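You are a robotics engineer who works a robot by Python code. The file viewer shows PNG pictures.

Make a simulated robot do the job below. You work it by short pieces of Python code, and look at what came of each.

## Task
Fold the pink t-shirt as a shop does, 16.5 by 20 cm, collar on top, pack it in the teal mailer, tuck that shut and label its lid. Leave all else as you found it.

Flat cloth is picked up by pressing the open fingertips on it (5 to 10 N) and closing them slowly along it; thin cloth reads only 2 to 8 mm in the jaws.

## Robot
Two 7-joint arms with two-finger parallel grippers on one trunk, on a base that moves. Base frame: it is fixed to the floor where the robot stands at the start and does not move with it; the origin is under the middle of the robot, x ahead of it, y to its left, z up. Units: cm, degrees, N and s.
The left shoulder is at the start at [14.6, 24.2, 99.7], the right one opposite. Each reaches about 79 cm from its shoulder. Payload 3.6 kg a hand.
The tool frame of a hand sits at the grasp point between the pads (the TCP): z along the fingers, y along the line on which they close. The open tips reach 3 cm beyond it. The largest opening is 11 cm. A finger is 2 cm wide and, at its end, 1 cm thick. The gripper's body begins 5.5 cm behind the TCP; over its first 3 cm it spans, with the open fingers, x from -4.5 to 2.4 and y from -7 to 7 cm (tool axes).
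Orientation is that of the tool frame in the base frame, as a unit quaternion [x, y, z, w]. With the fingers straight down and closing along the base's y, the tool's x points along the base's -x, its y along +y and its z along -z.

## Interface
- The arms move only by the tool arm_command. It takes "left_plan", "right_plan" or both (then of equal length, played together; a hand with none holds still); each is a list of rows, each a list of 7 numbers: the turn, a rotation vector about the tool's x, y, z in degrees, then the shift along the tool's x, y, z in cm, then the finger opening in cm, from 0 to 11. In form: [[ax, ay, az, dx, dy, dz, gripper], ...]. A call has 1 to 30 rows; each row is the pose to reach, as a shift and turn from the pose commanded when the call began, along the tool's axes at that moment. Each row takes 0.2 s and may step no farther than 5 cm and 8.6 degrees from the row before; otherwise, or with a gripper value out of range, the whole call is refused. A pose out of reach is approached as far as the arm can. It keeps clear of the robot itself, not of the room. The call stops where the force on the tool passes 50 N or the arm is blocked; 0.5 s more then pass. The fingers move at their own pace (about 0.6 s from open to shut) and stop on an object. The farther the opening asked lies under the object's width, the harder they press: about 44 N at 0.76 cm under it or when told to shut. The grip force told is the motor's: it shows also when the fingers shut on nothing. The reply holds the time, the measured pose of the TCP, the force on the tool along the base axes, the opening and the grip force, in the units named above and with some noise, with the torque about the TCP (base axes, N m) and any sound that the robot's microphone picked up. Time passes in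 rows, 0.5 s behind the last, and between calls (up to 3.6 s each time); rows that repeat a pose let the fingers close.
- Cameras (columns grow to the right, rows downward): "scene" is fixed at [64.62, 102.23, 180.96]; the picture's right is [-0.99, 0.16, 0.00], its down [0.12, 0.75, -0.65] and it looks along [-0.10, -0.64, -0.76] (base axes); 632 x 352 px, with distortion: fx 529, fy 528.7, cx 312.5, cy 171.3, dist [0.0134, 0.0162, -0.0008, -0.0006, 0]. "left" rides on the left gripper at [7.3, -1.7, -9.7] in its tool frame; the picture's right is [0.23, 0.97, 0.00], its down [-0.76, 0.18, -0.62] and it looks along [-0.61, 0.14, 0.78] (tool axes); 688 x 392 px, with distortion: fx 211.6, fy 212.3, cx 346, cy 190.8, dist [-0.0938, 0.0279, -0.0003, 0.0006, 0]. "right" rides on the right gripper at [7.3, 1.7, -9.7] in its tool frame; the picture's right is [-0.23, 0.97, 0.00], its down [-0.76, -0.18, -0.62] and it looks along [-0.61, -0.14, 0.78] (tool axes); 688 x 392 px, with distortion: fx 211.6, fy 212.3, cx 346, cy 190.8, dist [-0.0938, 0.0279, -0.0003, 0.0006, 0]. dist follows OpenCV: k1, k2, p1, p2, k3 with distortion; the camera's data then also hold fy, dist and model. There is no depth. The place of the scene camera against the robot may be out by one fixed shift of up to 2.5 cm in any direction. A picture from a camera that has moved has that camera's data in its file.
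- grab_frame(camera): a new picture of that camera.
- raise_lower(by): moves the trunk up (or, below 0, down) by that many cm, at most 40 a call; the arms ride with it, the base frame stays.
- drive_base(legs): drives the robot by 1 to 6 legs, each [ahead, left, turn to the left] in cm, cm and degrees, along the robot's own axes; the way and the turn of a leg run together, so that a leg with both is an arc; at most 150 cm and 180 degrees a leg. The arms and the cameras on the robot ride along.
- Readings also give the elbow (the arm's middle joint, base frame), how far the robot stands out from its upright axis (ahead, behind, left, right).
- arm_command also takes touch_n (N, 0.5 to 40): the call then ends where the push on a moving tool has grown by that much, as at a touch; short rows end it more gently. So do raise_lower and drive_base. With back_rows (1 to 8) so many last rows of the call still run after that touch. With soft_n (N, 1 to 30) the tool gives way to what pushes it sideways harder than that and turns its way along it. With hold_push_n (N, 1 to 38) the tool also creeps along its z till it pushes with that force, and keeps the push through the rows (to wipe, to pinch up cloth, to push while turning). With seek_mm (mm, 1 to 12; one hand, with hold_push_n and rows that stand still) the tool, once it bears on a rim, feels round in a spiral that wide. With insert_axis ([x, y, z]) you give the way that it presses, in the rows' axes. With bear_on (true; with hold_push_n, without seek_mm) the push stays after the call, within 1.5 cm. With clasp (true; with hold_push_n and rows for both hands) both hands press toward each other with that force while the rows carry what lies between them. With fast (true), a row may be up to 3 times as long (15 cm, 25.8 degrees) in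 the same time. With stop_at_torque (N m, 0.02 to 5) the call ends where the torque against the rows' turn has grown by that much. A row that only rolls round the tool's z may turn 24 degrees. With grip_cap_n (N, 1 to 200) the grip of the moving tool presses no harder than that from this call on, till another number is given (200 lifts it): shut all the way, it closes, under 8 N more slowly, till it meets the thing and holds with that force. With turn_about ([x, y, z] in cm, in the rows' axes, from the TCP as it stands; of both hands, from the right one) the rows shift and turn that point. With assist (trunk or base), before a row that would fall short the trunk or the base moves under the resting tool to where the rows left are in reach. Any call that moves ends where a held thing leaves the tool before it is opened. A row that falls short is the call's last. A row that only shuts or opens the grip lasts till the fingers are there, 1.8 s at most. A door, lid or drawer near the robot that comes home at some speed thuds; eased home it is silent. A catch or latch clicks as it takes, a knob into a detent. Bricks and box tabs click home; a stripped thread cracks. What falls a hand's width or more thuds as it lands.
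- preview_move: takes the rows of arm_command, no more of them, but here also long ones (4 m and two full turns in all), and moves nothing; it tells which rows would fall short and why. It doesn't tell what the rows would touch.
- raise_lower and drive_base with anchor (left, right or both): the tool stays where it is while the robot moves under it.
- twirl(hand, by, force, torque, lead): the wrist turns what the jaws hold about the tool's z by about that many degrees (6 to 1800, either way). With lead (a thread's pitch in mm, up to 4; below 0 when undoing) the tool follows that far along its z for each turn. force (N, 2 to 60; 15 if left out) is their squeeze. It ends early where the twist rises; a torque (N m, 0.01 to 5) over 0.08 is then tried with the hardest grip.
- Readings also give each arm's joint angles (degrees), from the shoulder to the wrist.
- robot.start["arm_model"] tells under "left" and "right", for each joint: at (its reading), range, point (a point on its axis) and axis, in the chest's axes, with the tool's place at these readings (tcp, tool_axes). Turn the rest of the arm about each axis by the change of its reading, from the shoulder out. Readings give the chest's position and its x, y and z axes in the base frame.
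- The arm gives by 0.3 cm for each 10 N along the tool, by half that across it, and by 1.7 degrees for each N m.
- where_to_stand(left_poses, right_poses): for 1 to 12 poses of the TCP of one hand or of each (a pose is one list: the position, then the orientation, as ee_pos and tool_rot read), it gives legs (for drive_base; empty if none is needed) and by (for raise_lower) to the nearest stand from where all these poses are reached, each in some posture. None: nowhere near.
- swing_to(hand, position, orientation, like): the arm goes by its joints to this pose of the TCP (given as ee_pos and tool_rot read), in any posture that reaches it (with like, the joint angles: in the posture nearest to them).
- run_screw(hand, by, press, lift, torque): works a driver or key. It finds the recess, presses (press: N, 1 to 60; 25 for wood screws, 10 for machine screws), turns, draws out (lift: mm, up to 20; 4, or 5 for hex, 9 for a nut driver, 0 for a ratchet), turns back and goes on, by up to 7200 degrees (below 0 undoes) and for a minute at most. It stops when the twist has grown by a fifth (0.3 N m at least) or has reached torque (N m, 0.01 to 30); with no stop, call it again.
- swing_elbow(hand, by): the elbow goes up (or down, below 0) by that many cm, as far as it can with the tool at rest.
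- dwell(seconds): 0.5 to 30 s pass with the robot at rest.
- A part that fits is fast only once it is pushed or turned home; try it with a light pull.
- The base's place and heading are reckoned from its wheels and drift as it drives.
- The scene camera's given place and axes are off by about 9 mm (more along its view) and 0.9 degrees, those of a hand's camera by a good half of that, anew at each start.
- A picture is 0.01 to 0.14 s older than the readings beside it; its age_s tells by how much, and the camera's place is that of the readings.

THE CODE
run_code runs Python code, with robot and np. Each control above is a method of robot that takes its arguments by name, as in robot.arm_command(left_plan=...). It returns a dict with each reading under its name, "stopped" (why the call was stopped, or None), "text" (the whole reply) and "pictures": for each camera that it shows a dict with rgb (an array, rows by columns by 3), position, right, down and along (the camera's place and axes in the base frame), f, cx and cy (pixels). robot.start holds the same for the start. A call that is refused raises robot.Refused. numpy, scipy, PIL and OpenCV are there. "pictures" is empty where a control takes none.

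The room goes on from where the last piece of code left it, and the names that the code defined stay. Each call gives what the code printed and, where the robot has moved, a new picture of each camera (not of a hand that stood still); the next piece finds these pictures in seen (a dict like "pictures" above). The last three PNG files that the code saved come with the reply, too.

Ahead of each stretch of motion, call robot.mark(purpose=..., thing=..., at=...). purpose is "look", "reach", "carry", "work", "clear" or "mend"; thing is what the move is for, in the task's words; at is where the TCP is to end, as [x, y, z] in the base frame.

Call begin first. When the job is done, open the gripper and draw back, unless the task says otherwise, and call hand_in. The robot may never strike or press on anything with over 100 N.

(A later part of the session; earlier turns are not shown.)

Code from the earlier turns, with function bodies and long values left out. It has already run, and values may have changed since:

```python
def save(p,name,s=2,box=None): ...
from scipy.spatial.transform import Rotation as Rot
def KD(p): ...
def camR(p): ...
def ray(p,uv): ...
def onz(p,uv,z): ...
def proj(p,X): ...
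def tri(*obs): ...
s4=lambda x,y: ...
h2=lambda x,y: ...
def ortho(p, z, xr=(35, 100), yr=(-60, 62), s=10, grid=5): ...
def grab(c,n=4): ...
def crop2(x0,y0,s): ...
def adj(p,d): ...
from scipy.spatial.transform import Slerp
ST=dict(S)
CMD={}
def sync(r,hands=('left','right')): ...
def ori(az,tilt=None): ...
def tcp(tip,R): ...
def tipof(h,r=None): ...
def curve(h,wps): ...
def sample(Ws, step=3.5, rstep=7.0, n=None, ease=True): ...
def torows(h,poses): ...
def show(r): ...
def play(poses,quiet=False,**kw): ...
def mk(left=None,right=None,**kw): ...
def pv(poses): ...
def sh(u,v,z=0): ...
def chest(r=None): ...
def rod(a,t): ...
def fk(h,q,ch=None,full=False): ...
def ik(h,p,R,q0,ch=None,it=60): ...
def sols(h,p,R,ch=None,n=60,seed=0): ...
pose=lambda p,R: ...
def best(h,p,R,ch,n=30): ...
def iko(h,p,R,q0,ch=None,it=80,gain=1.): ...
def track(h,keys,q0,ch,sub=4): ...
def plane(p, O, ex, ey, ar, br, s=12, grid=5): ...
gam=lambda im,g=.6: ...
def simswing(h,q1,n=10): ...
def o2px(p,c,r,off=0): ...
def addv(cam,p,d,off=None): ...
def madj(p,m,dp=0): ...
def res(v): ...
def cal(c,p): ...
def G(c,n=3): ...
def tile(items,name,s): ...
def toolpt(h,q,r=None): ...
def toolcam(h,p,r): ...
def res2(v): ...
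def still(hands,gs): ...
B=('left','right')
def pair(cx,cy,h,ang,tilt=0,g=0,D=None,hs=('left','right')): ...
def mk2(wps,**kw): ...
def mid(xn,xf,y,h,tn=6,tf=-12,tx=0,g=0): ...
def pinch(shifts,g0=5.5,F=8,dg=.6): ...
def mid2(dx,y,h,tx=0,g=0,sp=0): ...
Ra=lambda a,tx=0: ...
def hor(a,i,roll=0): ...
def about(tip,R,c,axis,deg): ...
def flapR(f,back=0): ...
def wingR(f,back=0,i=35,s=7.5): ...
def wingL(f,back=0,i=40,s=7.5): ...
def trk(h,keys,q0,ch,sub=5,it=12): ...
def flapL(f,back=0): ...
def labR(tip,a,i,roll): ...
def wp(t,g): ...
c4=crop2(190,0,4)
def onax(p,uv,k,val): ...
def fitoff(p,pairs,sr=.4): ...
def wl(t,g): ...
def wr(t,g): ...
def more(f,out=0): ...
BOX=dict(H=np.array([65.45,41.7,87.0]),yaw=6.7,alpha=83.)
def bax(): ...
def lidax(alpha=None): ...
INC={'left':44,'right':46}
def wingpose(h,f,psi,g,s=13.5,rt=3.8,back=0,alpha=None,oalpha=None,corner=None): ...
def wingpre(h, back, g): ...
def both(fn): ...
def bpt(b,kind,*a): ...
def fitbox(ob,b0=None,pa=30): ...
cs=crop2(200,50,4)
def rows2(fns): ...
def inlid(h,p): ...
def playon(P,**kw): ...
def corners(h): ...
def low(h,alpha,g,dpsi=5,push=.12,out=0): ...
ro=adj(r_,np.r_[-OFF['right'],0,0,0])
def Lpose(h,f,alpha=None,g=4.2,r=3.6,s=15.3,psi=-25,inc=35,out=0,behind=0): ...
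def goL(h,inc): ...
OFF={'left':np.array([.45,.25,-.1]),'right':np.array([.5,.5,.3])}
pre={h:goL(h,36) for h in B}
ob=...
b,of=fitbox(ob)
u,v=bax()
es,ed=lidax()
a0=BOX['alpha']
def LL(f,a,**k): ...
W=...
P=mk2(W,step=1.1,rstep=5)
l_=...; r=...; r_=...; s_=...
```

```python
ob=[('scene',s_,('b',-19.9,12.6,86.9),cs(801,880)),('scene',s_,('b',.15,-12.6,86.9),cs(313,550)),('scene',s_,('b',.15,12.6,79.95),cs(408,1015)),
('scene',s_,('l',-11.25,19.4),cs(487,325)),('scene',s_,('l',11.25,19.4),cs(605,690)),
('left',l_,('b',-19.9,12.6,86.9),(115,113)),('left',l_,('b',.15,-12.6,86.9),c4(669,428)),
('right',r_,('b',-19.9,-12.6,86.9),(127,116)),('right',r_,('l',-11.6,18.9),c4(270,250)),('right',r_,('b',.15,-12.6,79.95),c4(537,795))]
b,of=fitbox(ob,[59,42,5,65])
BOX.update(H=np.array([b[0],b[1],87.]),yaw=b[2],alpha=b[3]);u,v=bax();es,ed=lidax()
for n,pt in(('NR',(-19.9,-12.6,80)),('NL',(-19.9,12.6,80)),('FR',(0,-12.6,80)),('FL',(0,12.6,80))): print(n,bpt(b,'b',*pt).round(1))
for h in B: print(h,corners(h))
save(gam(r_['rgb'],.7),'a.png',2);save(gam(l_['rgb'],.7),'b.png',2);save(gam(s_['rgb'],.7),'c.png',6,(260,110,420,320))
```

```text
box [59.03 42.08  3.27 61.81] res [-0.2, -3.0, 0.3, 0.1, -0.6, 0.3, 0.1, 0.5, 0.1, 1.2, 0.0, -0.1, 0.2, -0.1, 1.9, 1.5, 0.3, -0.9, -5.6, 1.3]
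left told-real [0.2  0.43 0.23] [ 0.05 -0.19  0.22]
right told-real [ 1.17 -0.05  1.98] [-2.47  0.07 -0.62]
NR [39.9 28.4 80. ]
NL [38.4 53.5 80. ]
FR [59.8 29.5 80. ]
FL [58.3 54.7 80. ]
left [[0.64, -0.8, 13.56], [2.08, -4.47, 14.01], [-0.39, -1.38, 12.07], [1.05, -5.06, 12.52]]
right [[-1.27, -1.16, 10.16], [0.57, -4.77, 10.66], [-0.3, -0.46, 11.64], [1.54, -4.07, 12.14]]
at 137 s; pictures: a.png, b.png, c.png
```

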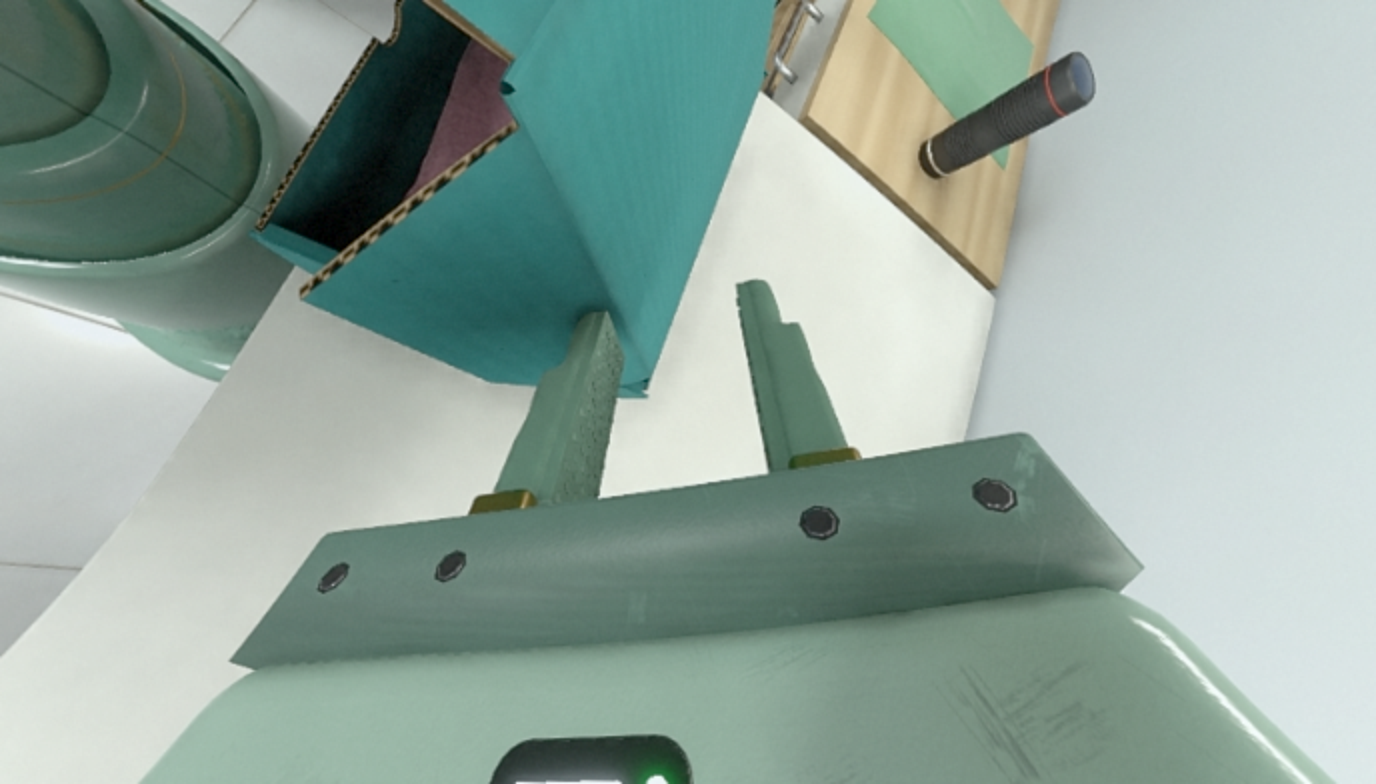

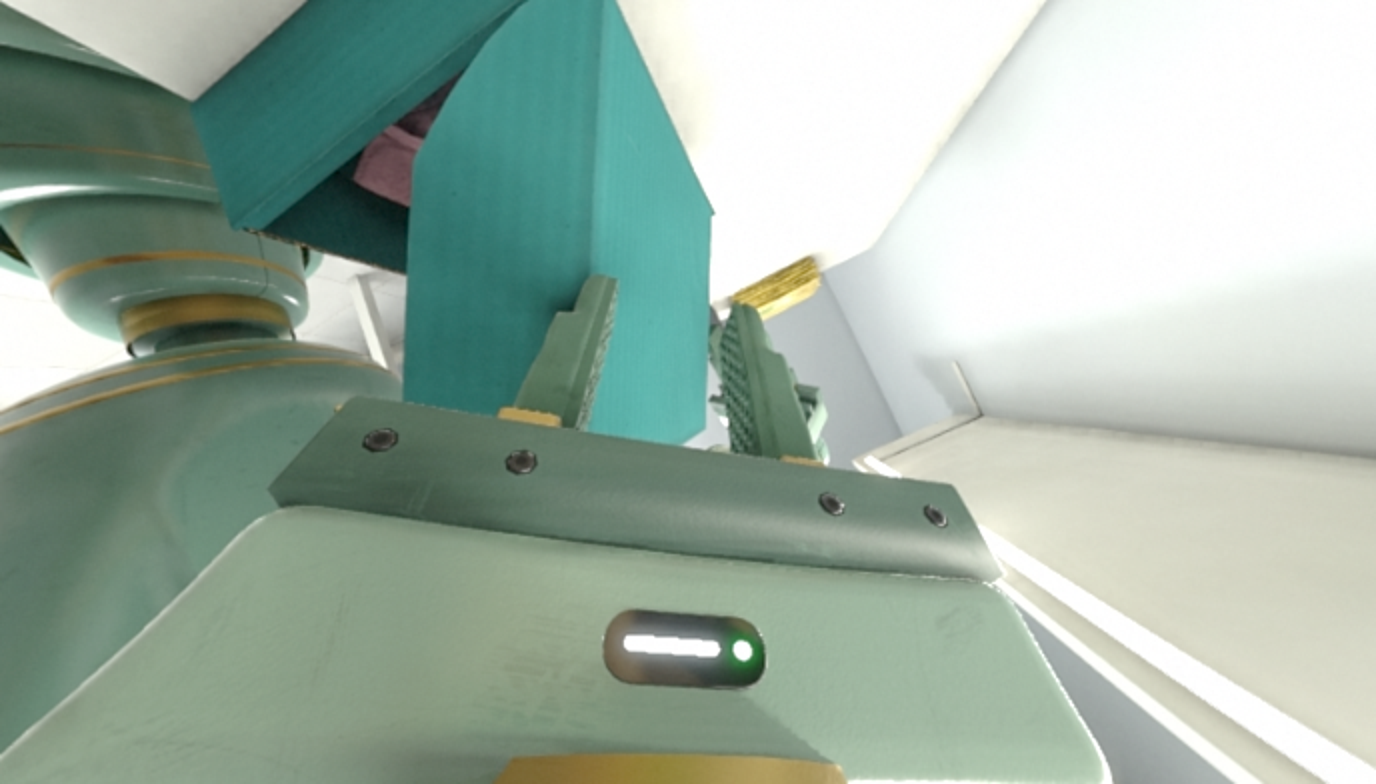

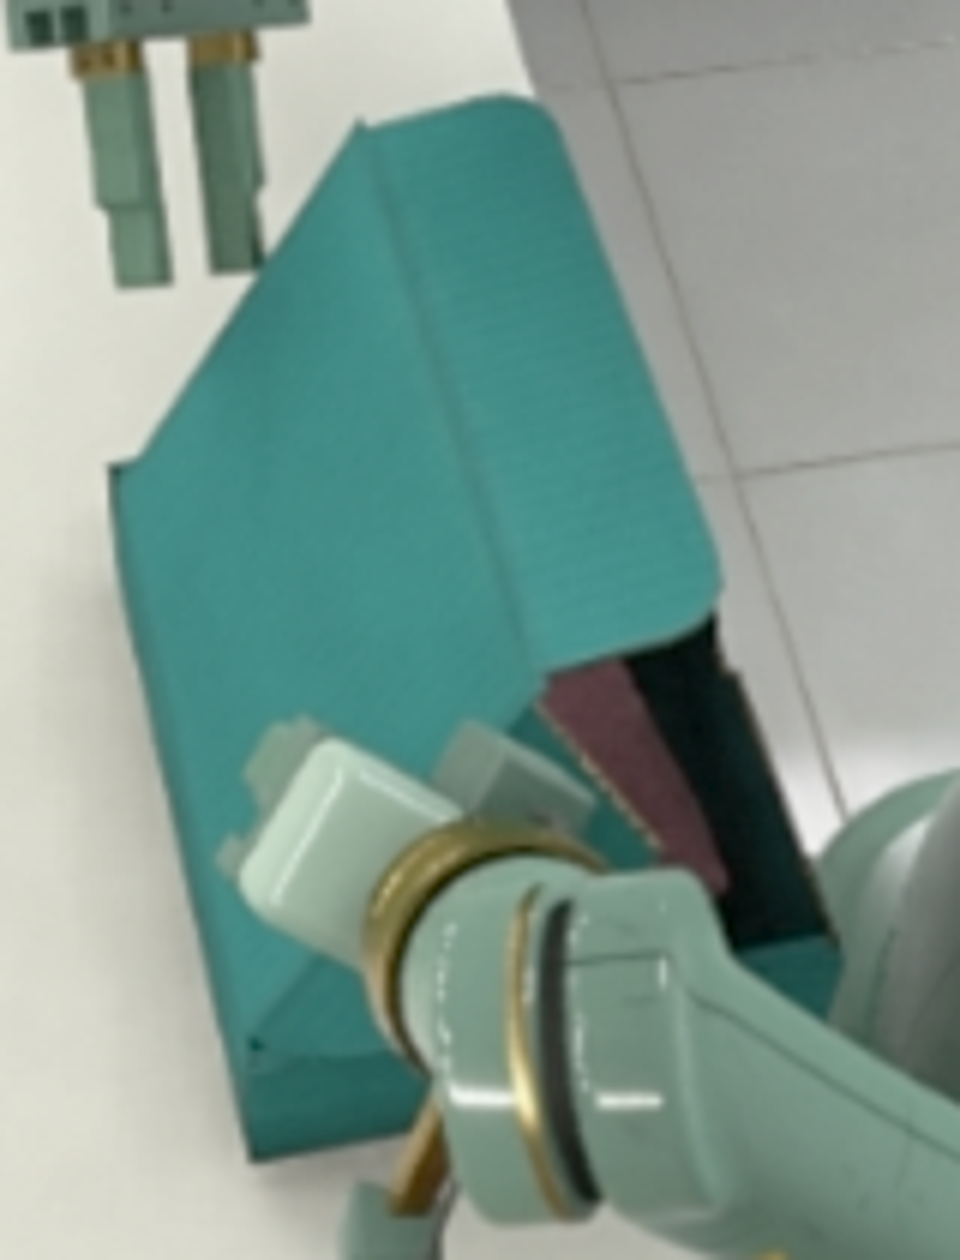

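```python
def side(h): return bax()[0]*(1 if h=='right' else -1)
W={}
for h in B:
    p0,R0_,_=CMD[h];t=wingpose(h,0,0,2.6,alpha=70);sl=Slerp([0,1],Rot.concatenate([R0_,t[1]]))
    W[h]=[(p0-2*side(h)+[.6,0,.5],R0_,4.0),(p0-7.5*side(h)+[-.5,0,2.0],sl(.6),3.0)]
P=mk(left=W['left'],right=W['right'],step=2);r=pv(P)
if 'short' not in r['text']:
    robot.mark(purpose='mend',thing='teal mailer lid wings',at=W['left'][-1][0].round(1).tolist())
    r=play(P,touch_n=12);sync(r)
    s_,l_,r_=G('scene',5),G('left'),G('right')
    save(gam(s_['rgb']),'a.png',4,(200,50,440,330));save(gam(r_['rgb'],.7),'b.png',3,(60,0,460,260));save(gam(l_['rgb'],.6),'c.png',3,(60,0,460,260))
```

```text
7 rows: every row is in reach
t 141.0 stopped None
left tcp [54.09, 62.73, 103.95] tip [ 54.76  60.55 102.  ] F [0.1, -0.8, -0.5] open 2.98 0.0 j [37.8, 41.9, 1.4, 103.6, 132.8, -122.0, -36.1] elb [26.39, 78.62, 99.38]
right tcp [57.13, 21.1, 102.43] tip [ 57.51  23.28 100.41] F [0.6, 0.0, -0.8] open 2.9 0.1 j [83.9, 50.6, -75.6, 102.2, -88.8, 63.8, -90.3] elb [34.1, -12.9, 113.32]
at 141 s; pictures: scene, right, left, a.png, b.png, c.png
```

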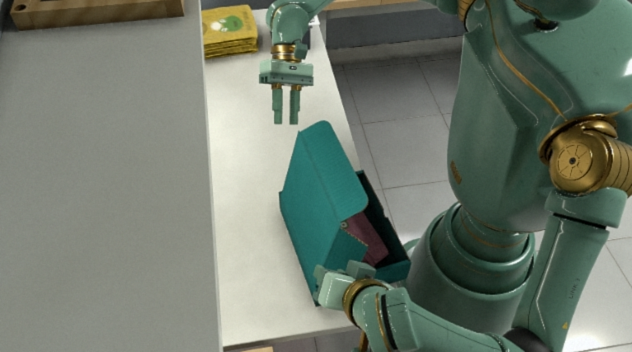

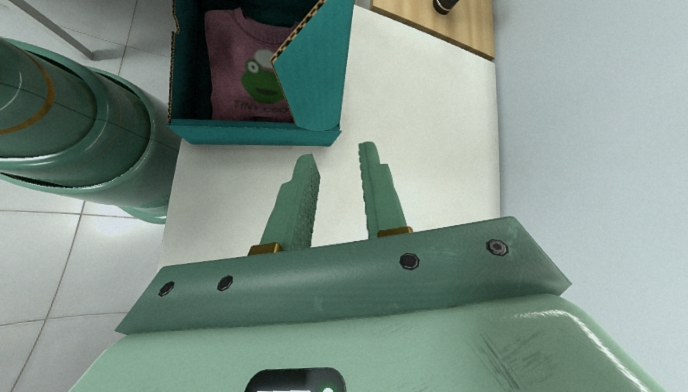

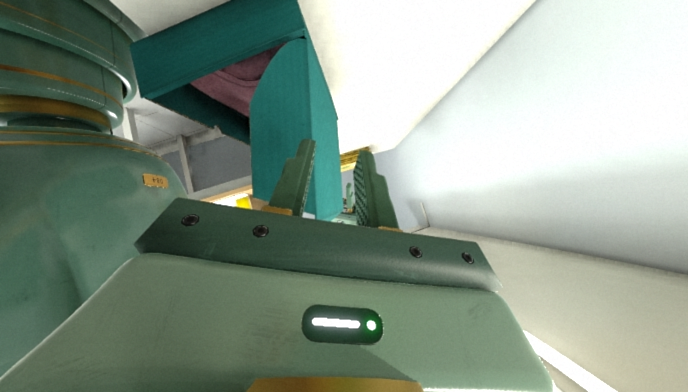

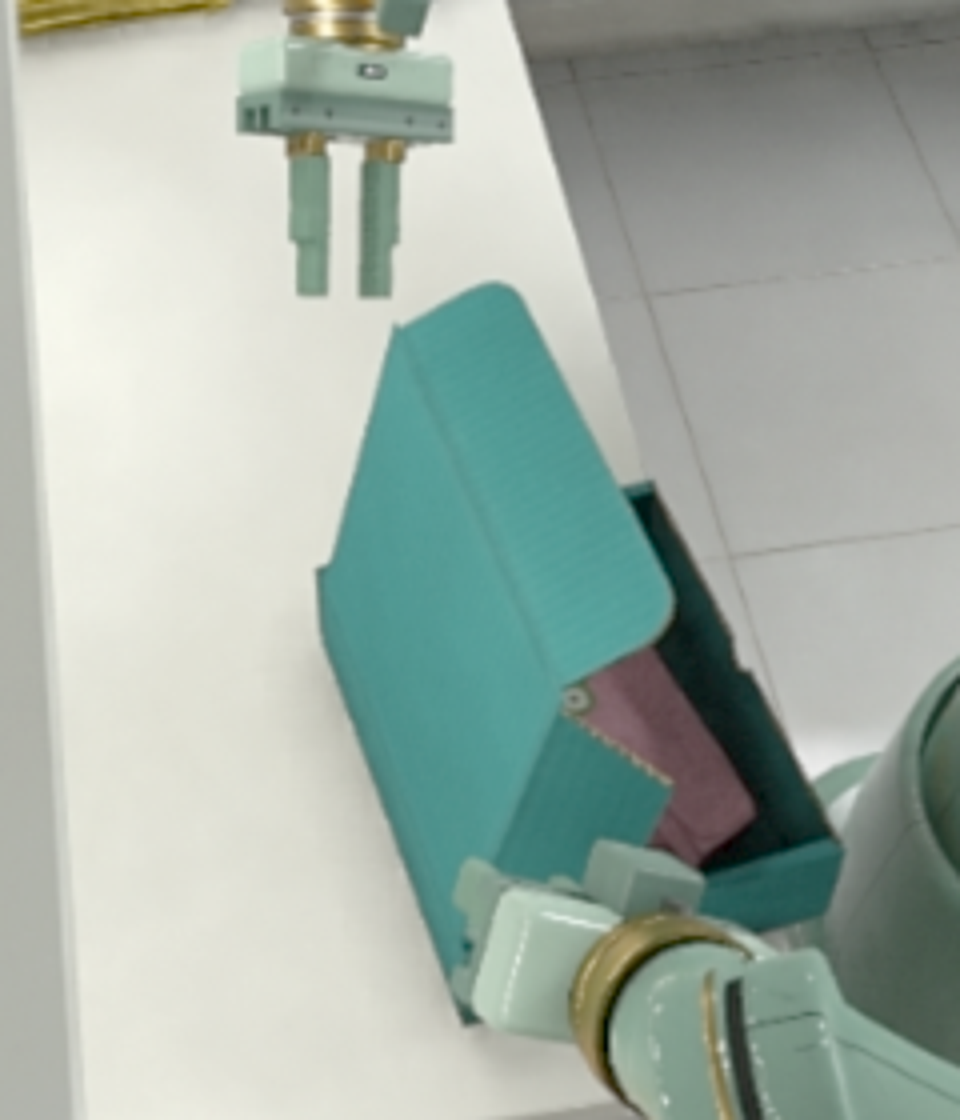

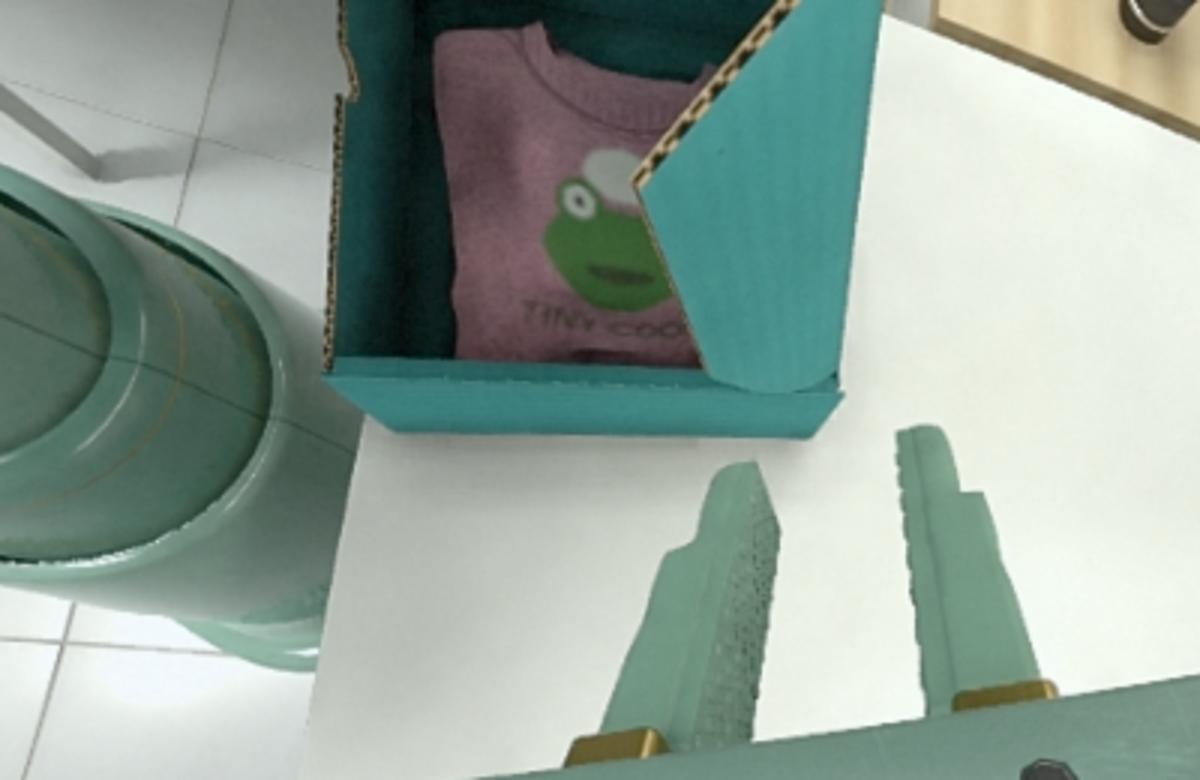

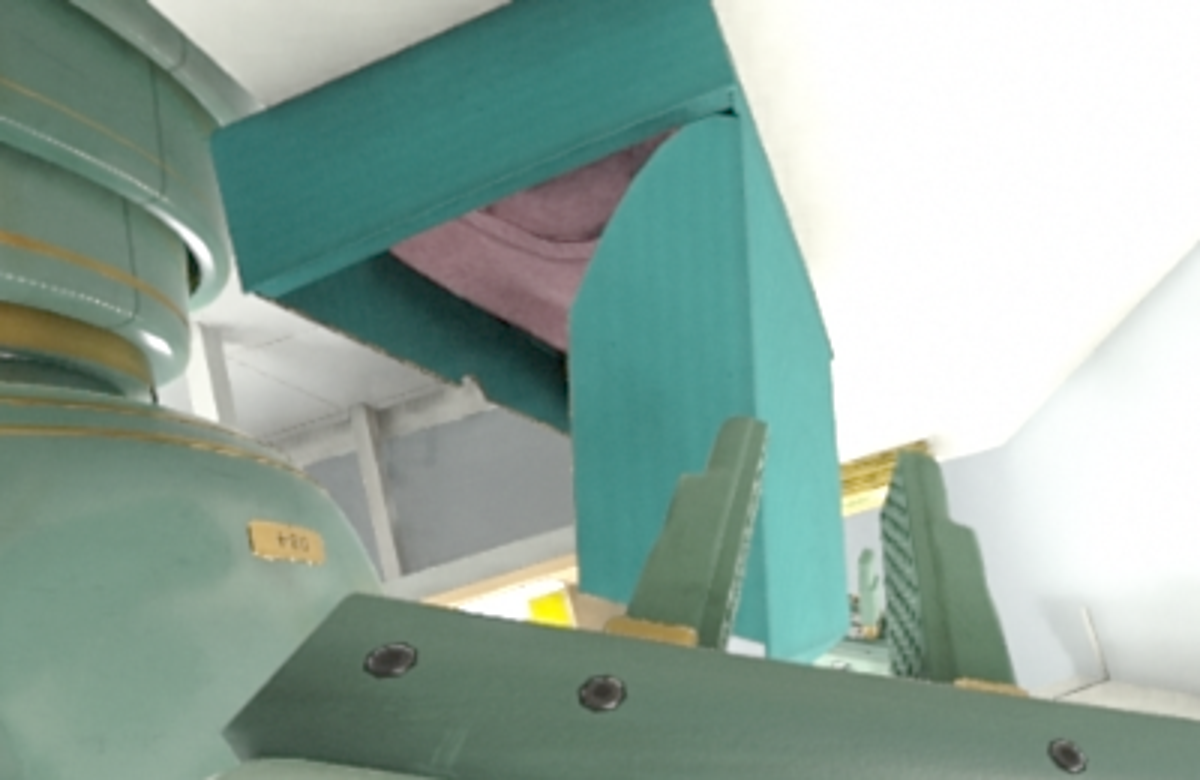

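```python
print(BOX, INC)
s_=G('scene',4); l_=G('left',3); r_=G('right',3)
save(s_,'s.png',2)
save(l_,'l.png',2)
save(r_,'r.png',2)
```

```text
{'H': array([59.03103992, 42.08473701, 87.        ]), 'yaw': np.float64(3.2744004021824415), 'alpha': np.float64(61.807207412897256)} {'left': 44, 'right': 46}
at 141 s; pictures: s.png, l.png, r.png
```

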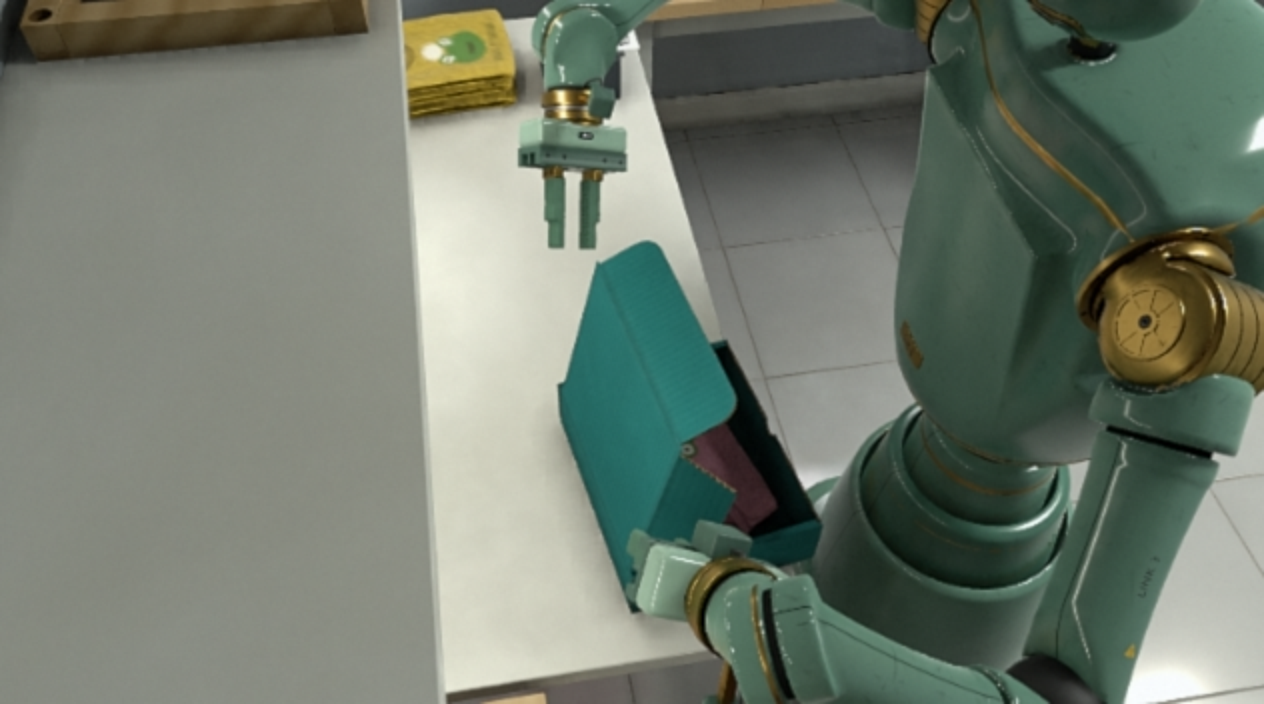

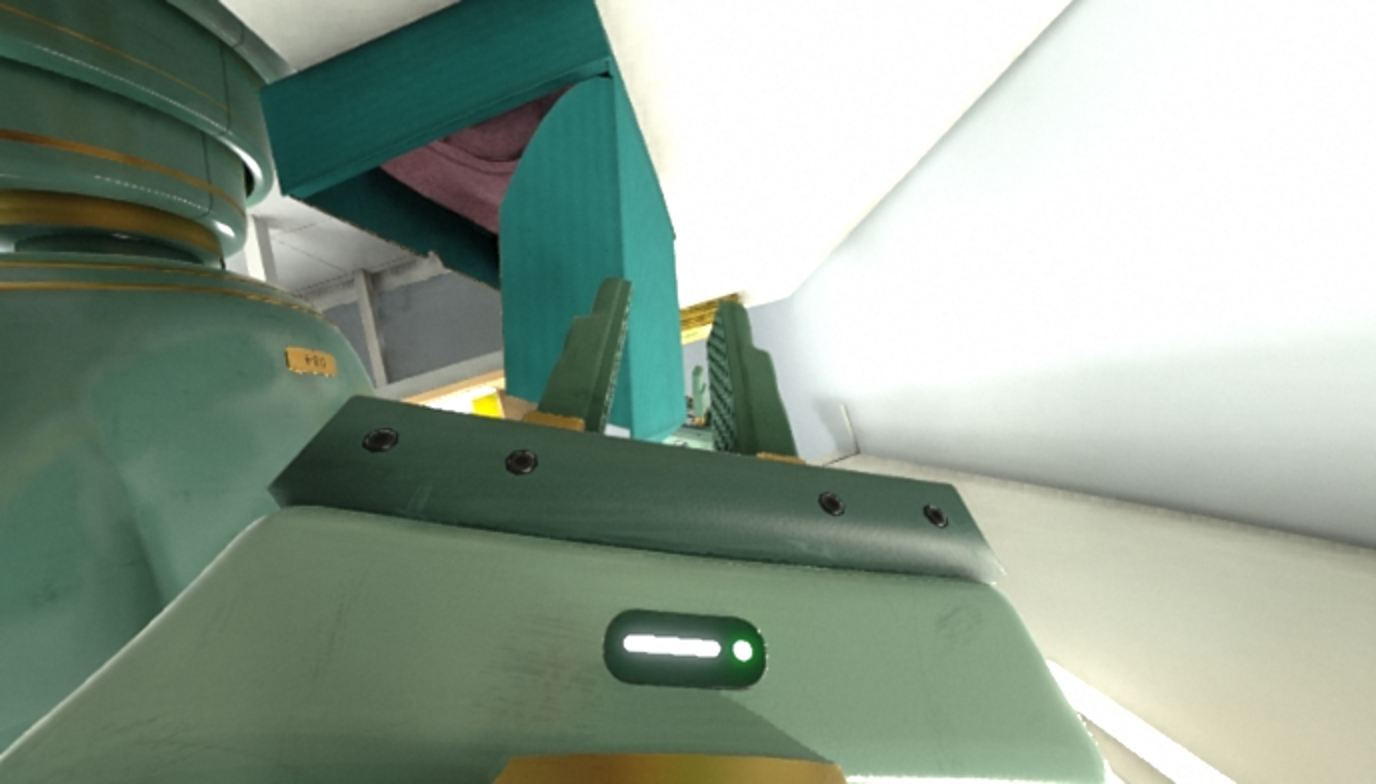

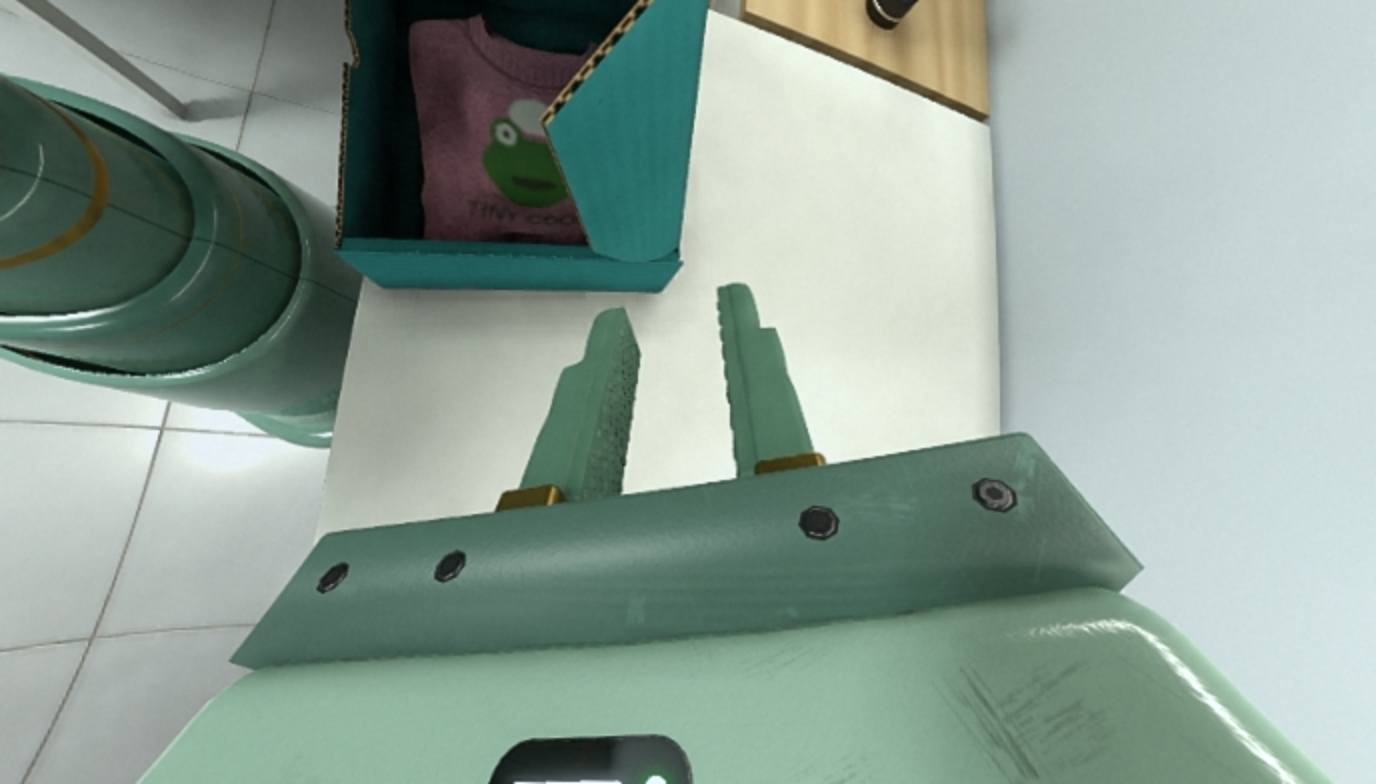

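```python
c3=crop2(60,0,3)
ob=[('scene',s_,('b',-19.9,-12.6,86.9),cs(653,480)),('scene',s_,('b',-19.9,12.6,86.9),cs(845,850)),('scene',s_,('b',-19.9,12.6,80),cs(828,917)),
('scene',s_,('b',.15,-12.6,86.9),cs(316,569)),('scene',s_,('b',.15,12.6,80),cs(462,1025)),('scene',s_,('l',-11.25,19.4),cs(403,326)),('scene',s_,('l',11.25,19.4),cs(563,688)),
('right',r_,('b',-19.9,-12.6,86.9),c3(323,375)),('right',r_,('b',-19.9,-12.6,80),c3(395,432)),('right',r_,('b',.15,-12.6,86.9),c3(845,393)),('right',r_,('b',.15,-12.6,80),c3(811,438)),
('left',l_,('b',-19.9,12.6,86.9),c3(243,291)),('left',l_,('b',-19.9,12.6,80),c3(211,131)),('left',l_,('b',.15,12.6,86.9),c3(735,85)),('left',l_,('b',.15,-12.6,86.9),c3(833,358))]
b,o=fitbox(ob,[57.5,42.7,11,70])
print(b,o)
for v_ in (-19.9,0.15):
    for u_ in (-12.6,12.6): print(v_,u_,bpt(b,'b',v_,u_,80).round(1))
# wing corners
for cam,p,uv in (('scene',s_,cs(672,783)),('right',r_,c3(637,186))):
    best=[]
    sg=1 if cam=='scene' else -1
    for f in range(30,95,2):
        F=np.radians(f);P=bpt(b,'l',sg*(11.6+5.8*np.cos(F)),17.1,5.8*np.sin(F));best.append((np.linalg.norm(proj(p,P)[0]-uv).round(1),f))
    print(cam,sorted(best)[:3])
```

```text
box [57.6  43.24  9.31 76.39] res [0.7, 0.6, -0.6, -1.2, -1.5, -1.2, 1.0, -0.2, 0.4, 0.4, -0.3, 0.3, 0.5, 1.4, -0.2, -0.6, 0.9, 0.3, -0.4, -0.3, -0.3, 0.7, 1.0, 0.2, -0.8, -0.7, -0.1, 0.5, 0.3, -0.0]
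left told-real [0.24 0.53 0.1 ] [ 0.31 -0.32  0.04]
right told-real [0.5  0.38 0.65] [-0.1  -0.08 -0.2 ]
[57.60498621 43.23980743  9.3067036  76.38961255] {'left': array([0.24298443, 0.53179071, 0.09968234]), 'right': array([0.50224303, 0.37874516, 0.64658963])}
-19.9 -12.6 [40.  27.6 80. ]
-19.9 12.6 [35.9 52.5 80. ]
0.15 -12.6 [59.8 30.8 80. ]
0.15 12.6 [55.7 55.7 80. ]
scene [(np.float64(1.7), 50), (np.float64(1.7), 52), (np.float64(2.0), 54)]
right [(np.float64(18.1), 44), (np.float64(18.1), 46), (np.float64(18.6), 42)]
at 141 s; pictures: none, as the robot has not moved
```

```python
BOX.update(H=np.array([b[0],b[1],87.]),yaw=b[2],alpha=b[3])
import linecache
print(fitbox.__code__.co_filename, Lpose.__code__.co_filename, wingpose.__code__.co_filename)
fnm=fitbox.__code__.co_filename
import re
pre=re.match(r'(.*?)(\d+)(\D*)$',fnm)
ks=[k for k in linecache.cache if pre and k.startswith(pre.group(1))]
print(len(ks),ks[-5:])
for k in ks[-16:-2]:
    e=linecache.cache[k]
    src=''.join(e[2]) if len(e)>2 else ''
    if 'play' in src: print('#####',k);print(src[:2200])
```

```text
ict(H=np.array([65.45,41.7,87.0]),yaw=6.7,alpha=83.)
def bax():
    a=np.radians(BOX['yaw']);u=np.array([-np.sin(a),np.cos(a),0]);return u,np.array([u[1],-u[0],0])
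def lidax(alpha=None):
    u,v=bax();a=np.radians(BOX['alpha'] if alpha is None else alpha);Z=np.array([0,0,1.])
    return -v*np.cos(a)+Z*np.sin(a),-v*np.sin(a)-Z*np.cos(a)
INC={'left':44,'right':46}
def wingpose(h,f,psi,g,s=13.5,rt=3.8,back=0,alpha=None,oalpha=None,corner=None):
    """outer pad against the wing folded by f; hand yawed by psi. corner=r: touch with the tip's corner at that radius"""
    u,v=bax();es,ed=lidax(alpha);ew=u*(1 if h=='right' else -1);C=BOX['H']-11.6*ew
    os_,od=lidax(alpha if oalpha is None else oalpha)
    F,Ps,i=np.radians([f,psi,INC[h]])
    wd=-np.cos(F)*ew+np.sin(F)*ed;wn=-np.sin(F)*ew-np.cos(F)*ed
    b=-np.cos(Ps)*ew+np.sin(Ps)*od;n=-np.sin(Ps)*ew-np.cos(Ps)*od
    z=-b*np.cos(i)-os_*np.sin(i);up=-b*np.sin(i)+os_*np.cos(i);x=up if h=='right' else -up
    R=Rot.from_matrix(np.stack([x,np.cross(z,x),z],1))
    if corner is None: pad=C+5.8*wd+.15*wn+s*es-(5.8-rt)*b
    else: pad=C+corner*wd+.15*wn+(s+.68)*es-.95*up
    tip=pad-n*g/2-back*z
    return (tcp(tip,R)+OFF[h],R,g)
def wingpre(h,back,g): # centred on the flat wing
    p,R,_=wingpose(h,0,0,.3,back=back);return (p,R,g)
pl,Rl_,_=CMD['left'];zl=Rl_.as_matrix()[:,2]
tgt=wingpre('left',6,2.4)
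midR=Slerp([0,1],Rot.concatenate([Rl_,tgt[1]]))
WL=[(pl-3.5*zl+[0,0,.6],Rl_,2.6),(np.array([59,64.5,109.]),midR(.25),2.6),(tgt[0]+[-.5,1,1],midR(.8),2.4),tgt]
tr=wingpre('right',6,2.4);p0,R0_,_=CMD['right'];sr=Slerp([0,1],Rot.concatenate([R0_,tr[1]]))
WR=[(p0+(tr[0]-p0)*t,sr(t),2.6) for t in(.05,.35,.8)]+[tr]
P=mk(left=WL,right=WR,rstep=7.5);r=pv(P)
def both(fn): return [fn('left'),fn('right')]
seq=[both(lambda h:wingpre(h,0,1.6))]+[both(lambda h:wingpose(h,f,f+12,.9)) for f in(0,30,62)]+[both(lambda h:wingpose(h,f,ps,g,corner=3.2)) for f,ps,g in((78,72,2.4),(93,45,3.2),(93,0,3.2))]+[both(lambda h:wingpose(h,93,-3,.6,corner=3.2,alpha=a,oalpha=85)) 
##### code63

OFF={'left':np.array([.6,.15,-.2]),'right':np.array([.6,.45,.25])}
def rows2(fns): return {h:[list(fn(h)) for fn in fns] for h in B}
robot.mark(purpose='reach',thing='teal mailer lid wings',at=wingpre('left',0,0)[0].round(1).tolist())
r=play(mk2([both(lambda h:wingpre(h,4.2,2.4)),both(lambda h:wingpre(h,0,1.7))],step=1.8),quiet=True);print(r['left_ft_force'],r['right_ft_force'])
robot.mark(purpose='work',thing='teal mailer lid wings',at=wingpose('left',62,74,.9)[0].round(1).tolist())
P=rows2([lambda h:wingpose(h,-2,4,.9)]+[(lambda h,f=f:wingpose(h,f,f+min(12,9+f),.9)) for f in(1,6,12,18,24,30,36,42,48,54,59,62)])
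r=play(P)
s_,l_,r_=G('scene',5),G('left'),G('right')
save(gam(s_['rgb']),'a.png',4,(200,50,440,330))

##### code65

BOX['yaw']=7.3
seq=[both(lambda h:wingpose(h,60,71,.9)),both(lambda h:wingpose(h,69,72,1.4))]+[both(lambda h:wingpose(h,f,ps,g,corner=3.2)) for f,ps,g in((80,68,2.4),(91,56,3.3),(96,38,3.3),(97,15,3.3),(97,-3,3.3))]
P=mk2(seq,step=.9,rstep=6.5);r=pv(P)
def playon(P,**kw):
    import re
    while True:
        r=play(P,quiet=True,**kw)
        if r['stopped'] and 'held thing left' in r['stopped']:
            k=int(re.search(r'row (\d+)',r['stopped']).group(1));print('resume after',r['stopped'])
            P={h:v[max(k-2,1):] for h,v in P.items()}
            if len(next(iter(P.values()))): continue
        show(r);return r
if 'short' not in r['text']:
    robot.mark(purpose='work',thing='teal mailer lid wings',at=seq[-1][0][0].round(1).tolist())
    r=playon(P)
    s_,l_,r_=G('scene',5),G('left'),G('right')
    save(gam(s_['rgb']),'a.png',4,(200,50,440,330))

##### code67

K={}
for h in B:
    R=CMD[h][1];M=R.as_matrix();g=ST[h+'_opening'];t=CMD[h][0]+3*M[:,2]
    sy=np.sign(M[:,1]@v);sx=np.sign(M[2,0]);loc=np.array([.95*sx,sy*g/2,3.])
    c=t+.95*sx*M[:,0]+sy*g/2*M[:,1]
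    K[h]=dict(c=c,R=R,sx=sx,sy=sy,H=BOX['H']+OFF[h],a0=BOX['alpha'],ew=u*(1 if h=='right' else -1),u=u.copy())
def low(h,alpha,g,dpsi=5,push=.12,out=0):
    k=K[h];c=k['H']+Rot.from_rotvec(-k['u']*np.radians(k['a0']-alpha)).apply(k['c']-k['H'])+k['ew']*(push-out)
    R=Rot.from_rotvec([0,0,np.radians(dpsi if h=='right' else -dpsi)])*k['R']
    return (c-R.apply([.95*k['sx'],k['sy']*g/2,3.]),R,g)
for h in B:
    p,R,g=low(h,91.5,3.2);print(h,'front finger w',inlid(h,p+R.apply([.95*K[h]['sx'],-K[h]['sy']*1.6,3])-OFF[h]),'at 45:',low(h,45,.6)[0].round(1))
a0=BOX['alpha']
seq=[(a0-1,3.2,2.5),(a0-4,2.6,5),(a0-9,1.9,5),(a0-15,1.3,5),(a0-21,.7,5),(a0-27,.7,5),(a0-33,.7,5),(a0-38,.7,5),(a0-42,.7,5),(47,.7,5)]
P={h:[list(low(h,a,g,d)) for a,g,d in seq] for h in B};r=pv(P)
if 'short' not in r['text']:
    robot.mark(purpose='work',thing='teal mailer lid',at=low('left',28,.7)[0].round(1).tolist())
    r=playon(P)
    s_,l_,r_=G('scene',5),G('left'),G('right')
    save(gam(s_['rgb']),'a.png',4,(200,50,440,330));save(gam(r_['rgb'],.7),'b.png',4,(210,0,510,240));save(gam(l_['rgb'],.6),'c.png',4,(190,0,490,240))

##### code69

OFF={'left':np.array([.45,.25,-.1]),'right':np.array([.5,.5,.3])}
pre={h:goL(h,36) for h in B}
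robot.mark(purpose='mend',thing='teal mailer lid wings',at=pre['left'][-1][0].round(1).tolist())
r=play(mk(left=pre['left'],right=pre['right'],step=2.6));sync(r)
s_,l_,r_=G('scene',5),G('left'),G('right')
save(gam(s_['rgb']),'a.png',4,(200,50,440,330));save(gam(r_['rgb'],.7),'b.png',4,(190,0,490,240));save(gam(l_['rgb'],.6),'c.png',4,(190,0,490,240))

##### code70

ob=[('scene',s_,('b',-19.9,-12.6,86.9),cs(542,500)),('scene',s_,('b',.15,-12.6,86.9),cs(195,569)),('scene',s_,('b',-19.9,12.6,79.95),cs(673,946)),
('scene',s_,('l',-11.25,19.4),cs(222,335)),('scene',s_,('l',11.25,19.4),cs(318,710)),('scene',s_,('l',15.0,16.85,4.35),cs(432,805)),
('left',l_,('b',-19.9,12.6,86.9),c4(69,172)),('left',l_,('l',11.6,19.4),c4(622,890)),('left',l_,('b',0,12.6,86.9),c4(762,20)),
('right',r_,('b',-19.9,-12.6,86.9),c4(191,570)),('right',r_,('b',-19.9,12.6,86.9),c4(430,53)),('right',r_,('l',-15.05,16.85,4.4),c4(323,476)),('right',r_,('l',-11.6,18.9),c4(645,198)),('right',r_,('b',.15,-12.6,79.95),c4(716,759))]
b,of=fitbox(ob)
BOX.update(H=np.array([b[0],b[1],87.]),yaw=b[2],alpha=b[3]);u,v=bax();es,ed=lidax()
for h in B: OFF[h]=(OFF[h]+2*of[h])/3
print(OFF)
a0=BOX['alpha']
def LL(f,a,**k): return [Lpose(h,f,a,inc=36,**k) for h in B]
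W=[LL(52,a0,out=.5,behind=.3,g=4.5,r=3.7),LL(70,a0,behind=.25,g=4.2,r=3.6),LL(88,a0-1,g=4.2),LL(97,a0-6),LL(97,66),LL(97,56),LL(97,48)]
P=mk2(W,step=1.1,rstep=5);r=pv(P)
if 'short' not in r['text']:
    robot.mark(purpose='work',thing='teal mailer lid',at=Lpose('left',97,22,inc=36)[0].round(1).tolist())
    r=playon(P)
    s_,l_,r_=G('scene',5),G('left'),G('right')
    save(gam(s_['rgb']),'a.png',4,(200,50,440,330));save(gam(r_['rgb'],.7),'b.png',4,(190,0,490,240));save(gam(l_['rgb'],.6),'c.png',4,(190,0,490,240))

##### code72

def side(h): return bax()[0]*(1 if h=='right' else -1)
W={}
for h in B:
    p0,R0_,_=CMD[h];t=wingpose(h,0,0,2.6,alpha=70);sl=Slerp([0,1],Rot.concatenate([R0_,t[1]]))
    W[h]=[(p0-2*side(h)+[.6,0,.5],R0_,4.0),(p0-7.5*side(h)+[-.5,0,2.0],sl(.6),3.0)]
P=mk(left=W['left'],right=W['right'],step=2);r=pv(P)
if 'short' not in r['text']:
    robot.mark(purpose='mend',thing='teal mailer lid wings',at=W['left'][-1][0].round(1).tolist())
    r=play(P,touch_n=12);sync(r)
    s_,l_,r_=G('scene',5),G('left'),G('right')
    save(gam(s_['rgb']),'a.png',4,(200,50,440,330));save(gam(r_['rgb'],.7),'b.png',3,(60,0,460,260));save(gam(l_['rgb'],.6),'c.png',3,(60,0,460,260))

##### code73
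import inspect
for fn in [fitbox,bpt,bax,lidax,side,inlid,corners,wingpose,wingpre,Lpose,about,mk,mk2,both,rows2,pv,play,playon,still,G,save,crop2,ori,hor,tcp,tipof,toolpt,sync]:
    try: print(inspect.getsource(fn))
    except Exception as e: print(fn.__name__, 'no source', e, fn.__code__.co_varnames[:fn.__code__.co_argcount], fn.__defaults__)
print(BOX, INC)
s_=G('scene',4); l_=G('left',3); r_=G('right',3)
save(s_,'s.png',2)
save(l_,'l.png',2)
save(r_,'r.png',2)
at 141 s; pictures: none, as the robot has not moved
```

```python
from scipy.spatial import cKDTree
def boxpts(b,fw=52,ff=55,st=.35):
    out={}
    rng=lambda a,c:np.linspace(a,c,max(2,int(abs(c-a)/st)+1))
    H=np.array([b[0],b[1],87.]);y=np.radians(b[2]);u=np.array([-np.sin(y),np.cos(y),0]);v=np.array([u[1],-u[0],0]);Z=np.array([0,0,1.]);al=np.radians(b[3])
    es=-v*np.cos(al)+Z*np.sin(al);ed=-v*np.sin(al)-Z*np.cos(al)
    def grid(o,e1,r1,e2,r2):
        A,Bq=np.meshgrid(rng(*r1),rng(*r2));return o+A.reshape(-1,1)*e1+Bq.reshape(-1,1)*e2
    out['lid']=grid(H,u,(-11.6,11.6),es,(0,19.4))
    F=np.radians(ff);out['flap']=grid(H+19.4*es,u,(-11.25,11.25),es*np.cos(F)+ed*np.sin(F),(0,6.1))
    W=[];F=np.radians(fw)
    for sg in(1,-1):
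        wd=sg*u*np.cos(F)+ed*np.sin(F)
        for r in rng(0,5.8):
            s0=np.interp(r,[0,2.5,4.5,5.8],[.7,2,5,9]);s1=19-1.9*r/5.8
            W.append(H+sg*11.6*u+r*wd+np.outer(rng(s0,s1),es))
    out['wing']=np.vstack(W)
    out['body']=np.vstack([grid(H+q*u,v,(-19.9,.15),Z,(-7,-.1)) for q in(-12.65,-11.8,11.8,12.65)]+[grid(H+q*v,u,(-12.6,12.6),Z,(-7,-.1)) for q in(-19.9,.15)])
    return out
def sdbox(q,lo,hi):
    d=np.maximum(np.array(lo)-q,q-np.array(hi));return np.linalg.norm(np.maximum(d,0),axis=1)+np.minimum(d.max(1),0)
def handsd(h,pose,P):
    p,R,g=pose;q=R.inv().apply(P-(p-OFF[h]));o={}
    qa=q.copy();qa[:,1]=np.abs(qa[:,1])
    o['fin']=min(sdbox(qa,[-1,g/2,-.5],[1,g/2+1,3]).min(),sdbox(qa,[-1.1,g/2,-5.5],[1.1,g/2+1.6,.2]).min())
    o['body']=sdbox(q,[-4.5,-7,-10],[2.4,7,-5.5]).min()
    o['cam']=(np.linalg.norm(q-[7.0,-1.7 if h=='left' else 1.7,-10.7],axis=1)-3).min()
    o['wr']=(np.linalg.norm(q-np.c_[np.zeros((len(q),2)),np.clip(q[:,2],-24,-14)],axis=1)-4.8).min()
    return o
def clear(h,pose,bp):
    o={}
    for k,P in bp.items():
        d=handsd(h,pose,P);o[k]=(round(d['fin'],1),round(min(d['body'],d['wr']),1),round(d['cam'],1))
    return o
def minclear(h,poses,bp):
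    cs_=[clear(h,p,bp) for p in poses];return {k:np.min([c[k] for c in cs_],0).tolist() for k in bp}
def bvec(): return np.array([*BOX['H'][:2],BOX['yaw'],BOX['alpha']])
def setbox(b):
    global u,v,es,ed
    BOX.update(H=np.array([b[0],b[1],87.]),yaw=float(b[2]),alpha=float(b[3]));u,v=bax();es,ed=lidax()
b_now=bvec().copy();setbox(b_now)
def sidepose(h,b,gap=0,vv=-11,z=83.8,g=5.,inc=None):
    inc=inc or {'left':42,'right':32}[h];sg=1 if h=='left' else -1
    R=hor(b[2]-90*sg,inc,180 if h=='left' else 0);M=R.as_matrix();up=M[:,0]*np.sign(M[2,0])
    tip=bpt(b,'b',vv,sg*(12.65+gap),z)-.95*up
    return (tcp(tip,R)+OFF[h],R,g)
for h in B:
    sp=sidepose(h,b_now);print(h,sp[0].round(1),np.degrees((CMD[h][1].inv()*sp[1]).magnitude()).round(),clear(h,sp,boxpts(b_now)))
def plan(bt):
    K={}
    for h in B:
        setbox(b_now);k=[tuple(CMD[h]),sidepose(h,b_now,2),sidepose(h,bt),sidepose(h,bt,6,z=90)]
        setbox(bt);a=bt[3]
        k+=[wingpose(h,52,52,2.6,back=6),wingpose(h,60,71,.9),wingpose(h,69,72,1.4),wingpose(h,80,68,2.4,corner=3.2),wingpose(h,91,38,3.3,corner=3.2),wingpose(h,91,-7,3.3,corner=3.2),wingpose(h,91,7,1.3,corner=3.2),
            Lpose(h,97,a,inc=40),Lpose(h,97,50,inc=36),Lpose(h,97,22,inc=36)]
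        K[h]=k
    return K
for bt in([65.5,42,7,76],[65.5,38,3,76],[65.5,35,0,76],[67,38,3,76],[64,38,3,76]):
    K=plan(bt);print(bt)
    for h in B:
        o=trk(h,[k[:2] for k in K[h]],ST[h+'_joint angles'],None);print('  ',h,o[:4],[o[4][i] for i in(0,1,3,5,8,12)])
setbox(b_now)
```

```text
left [44.8 57.2 85.2] 30.0 {'lid': (np.float64(7.6), np.float64(5.7), np.float64(17.6)), 'flap': (np.float64(18.1), np.float64(13.8), np.float64(23.5)), 'wing': (np.float64(4.7), np.float64(1.9), np.float64(13.2)), 'body': (np.float64(0.1), np.float64(6.4), np.float64(12.5))}
right [49.7 26.5 85. ] 30.0 {'lid': (np.float64(7.8), np.float64(8.2), np.float64(8.7)), 'flap': (np.float64(19.5), np.float64(17.5), np.float64(11.5)), 'wing': (np.float64(5.5), np.float64(5.0), np.float64(3.3)), 'body': (np.float64(0.1), np.float64(7.0), np.float64(9.5))}
[65.5, 42, 7, 76]
   left (2, np.float64(0.0), 22, 56) [[5, 42, -1, 110, 115, -96, -37], [27, 38, -17, 92, 115, -96, -39], [19, 56, -7, 142, 68, -80, 39], [31, 42, -29, 137, 43, -95, 66], [58, 57, -43, 102, 127, -84, -39], [8, 47, -10, 126, 86, -62, -93]]
   right (0, np.float64(5.1), 33, 32) [[59, 43, -76, 91, -75, 59, -97], [63, 33, -74, 73, -75, 67, -103], [81, 50, -76, 130, -156, 66, 22], [121, 24, -129, 123, -164, 65, 90], [95, 37, -91, 88, -78, 64, -86], [67, 49, -81, 116, -121, 32, -96]]
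[65.5, 38, 3, 76]
   left (4, np.float64(0.0), 21, 58) [[5, 42, -1, 110, 115, -96, -37], [32, 35, -22, 89, 115, -98, -39], [27, 52, -16, 140, 69, -81, 38], [36, 39, -35, 134, 43, -94, 66], [64, 52, -49, 99, 127, -84, -40], [15, 46, -17, 124, 87, -63, -93]]
   right (0, np.float64(6.3), 34, 32) [[59, 43, -76, 91, -75, 59, -97], [60, 40, -72, 79, -74, 63, -100], [77, 56, -73, 135, -158, 69, 23], [125, 26, -134, 128, -164, 69, 94], [95, 44, -91, 94, -80, 62, -82], [64, 55, -79, 120, -127, 32, -90]]
[65.5, 35, 0, 76]
   left (6, np.float64(0.0), 21, 58) [[5, 42, -1, 110, 115, -96, -37], [36, 32, -26, 87, 114, -99, -39], [33, 50, -21, 138, 69, -81, 37], [40, 37, -39, 132, 43, -93, 65], [67, 48, -53, 96, 127, -84, -41], [20, 43, -22, 122, 87, -65, -93]]
   right (0, np.float64(7.1), 35, 31) [[59, 43, -76, 91, -75, 59, -97], [58, 45, -71, 84, -73, 60, -98], [74, 60, -69, 138, -160, 70, 23], [128, 28, -137, 131, -164, 71, 97], [95, 49, -90, 99, -81, 61, -80], [61, 59, -77, 123, -130, 31, -86]]
[67, 38, 3, 76]
   left (7, np.float64(0.0), 21, 58) [[5, 42, -1, 110, 115, -96, -37], [35, 33, -23, 85, 115, -99, -40], [30, 51, -17, 137, 69, -81, 37], [38, 38, -36, 131, 43, -92, 64], [65, 50, -49, 95, 127, -86, -41], [17, 43, -18, 121, 88, -65, -93]]
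   right (0, np.float64(5.5), 34, 31) [[59, 43, -76, 91, -75, 59, -97], [61, 38, -72, 75, -74, 65, -102], [79, 55, -74, 132, -156, 66, 22], [122, 28, -131, 124, -164, 67, 90], [95, 42, -90, 90, -79, 63, -85], [66, 53, -79, 117, -122, 31, -94]]
[64, 38, 3, 76]
   left (1, np.float64(0.0), 21, 57) [[5, 42, -1, 110, 115, -96, -37], [30, 36, -21, 93, 114, -97, -38], [24, 54, -14, 143, 68, -81, 40], [34, 40, -35, 137, 43, -96, 67], [62, 54, -48, 103, 126, -83, -39], [12, 48, -17, 127, 85, -60, -92]]
   right (0, np.float64(7.1), 35, 32) [[59, 43, -76, 91, -75, 59, -97], [59, 42, -72, 84, -74, 61, -98], [76, 57, -71, 138, -160, 71, 23], [129, 24, -137, 131, -164, 70, 99], [95, 46, -91, 99, -81, 60, -79], [63, 56, -79, 123, -131, 32, -86]]
at 141 s; pictures: none, as the robot has not moved
```

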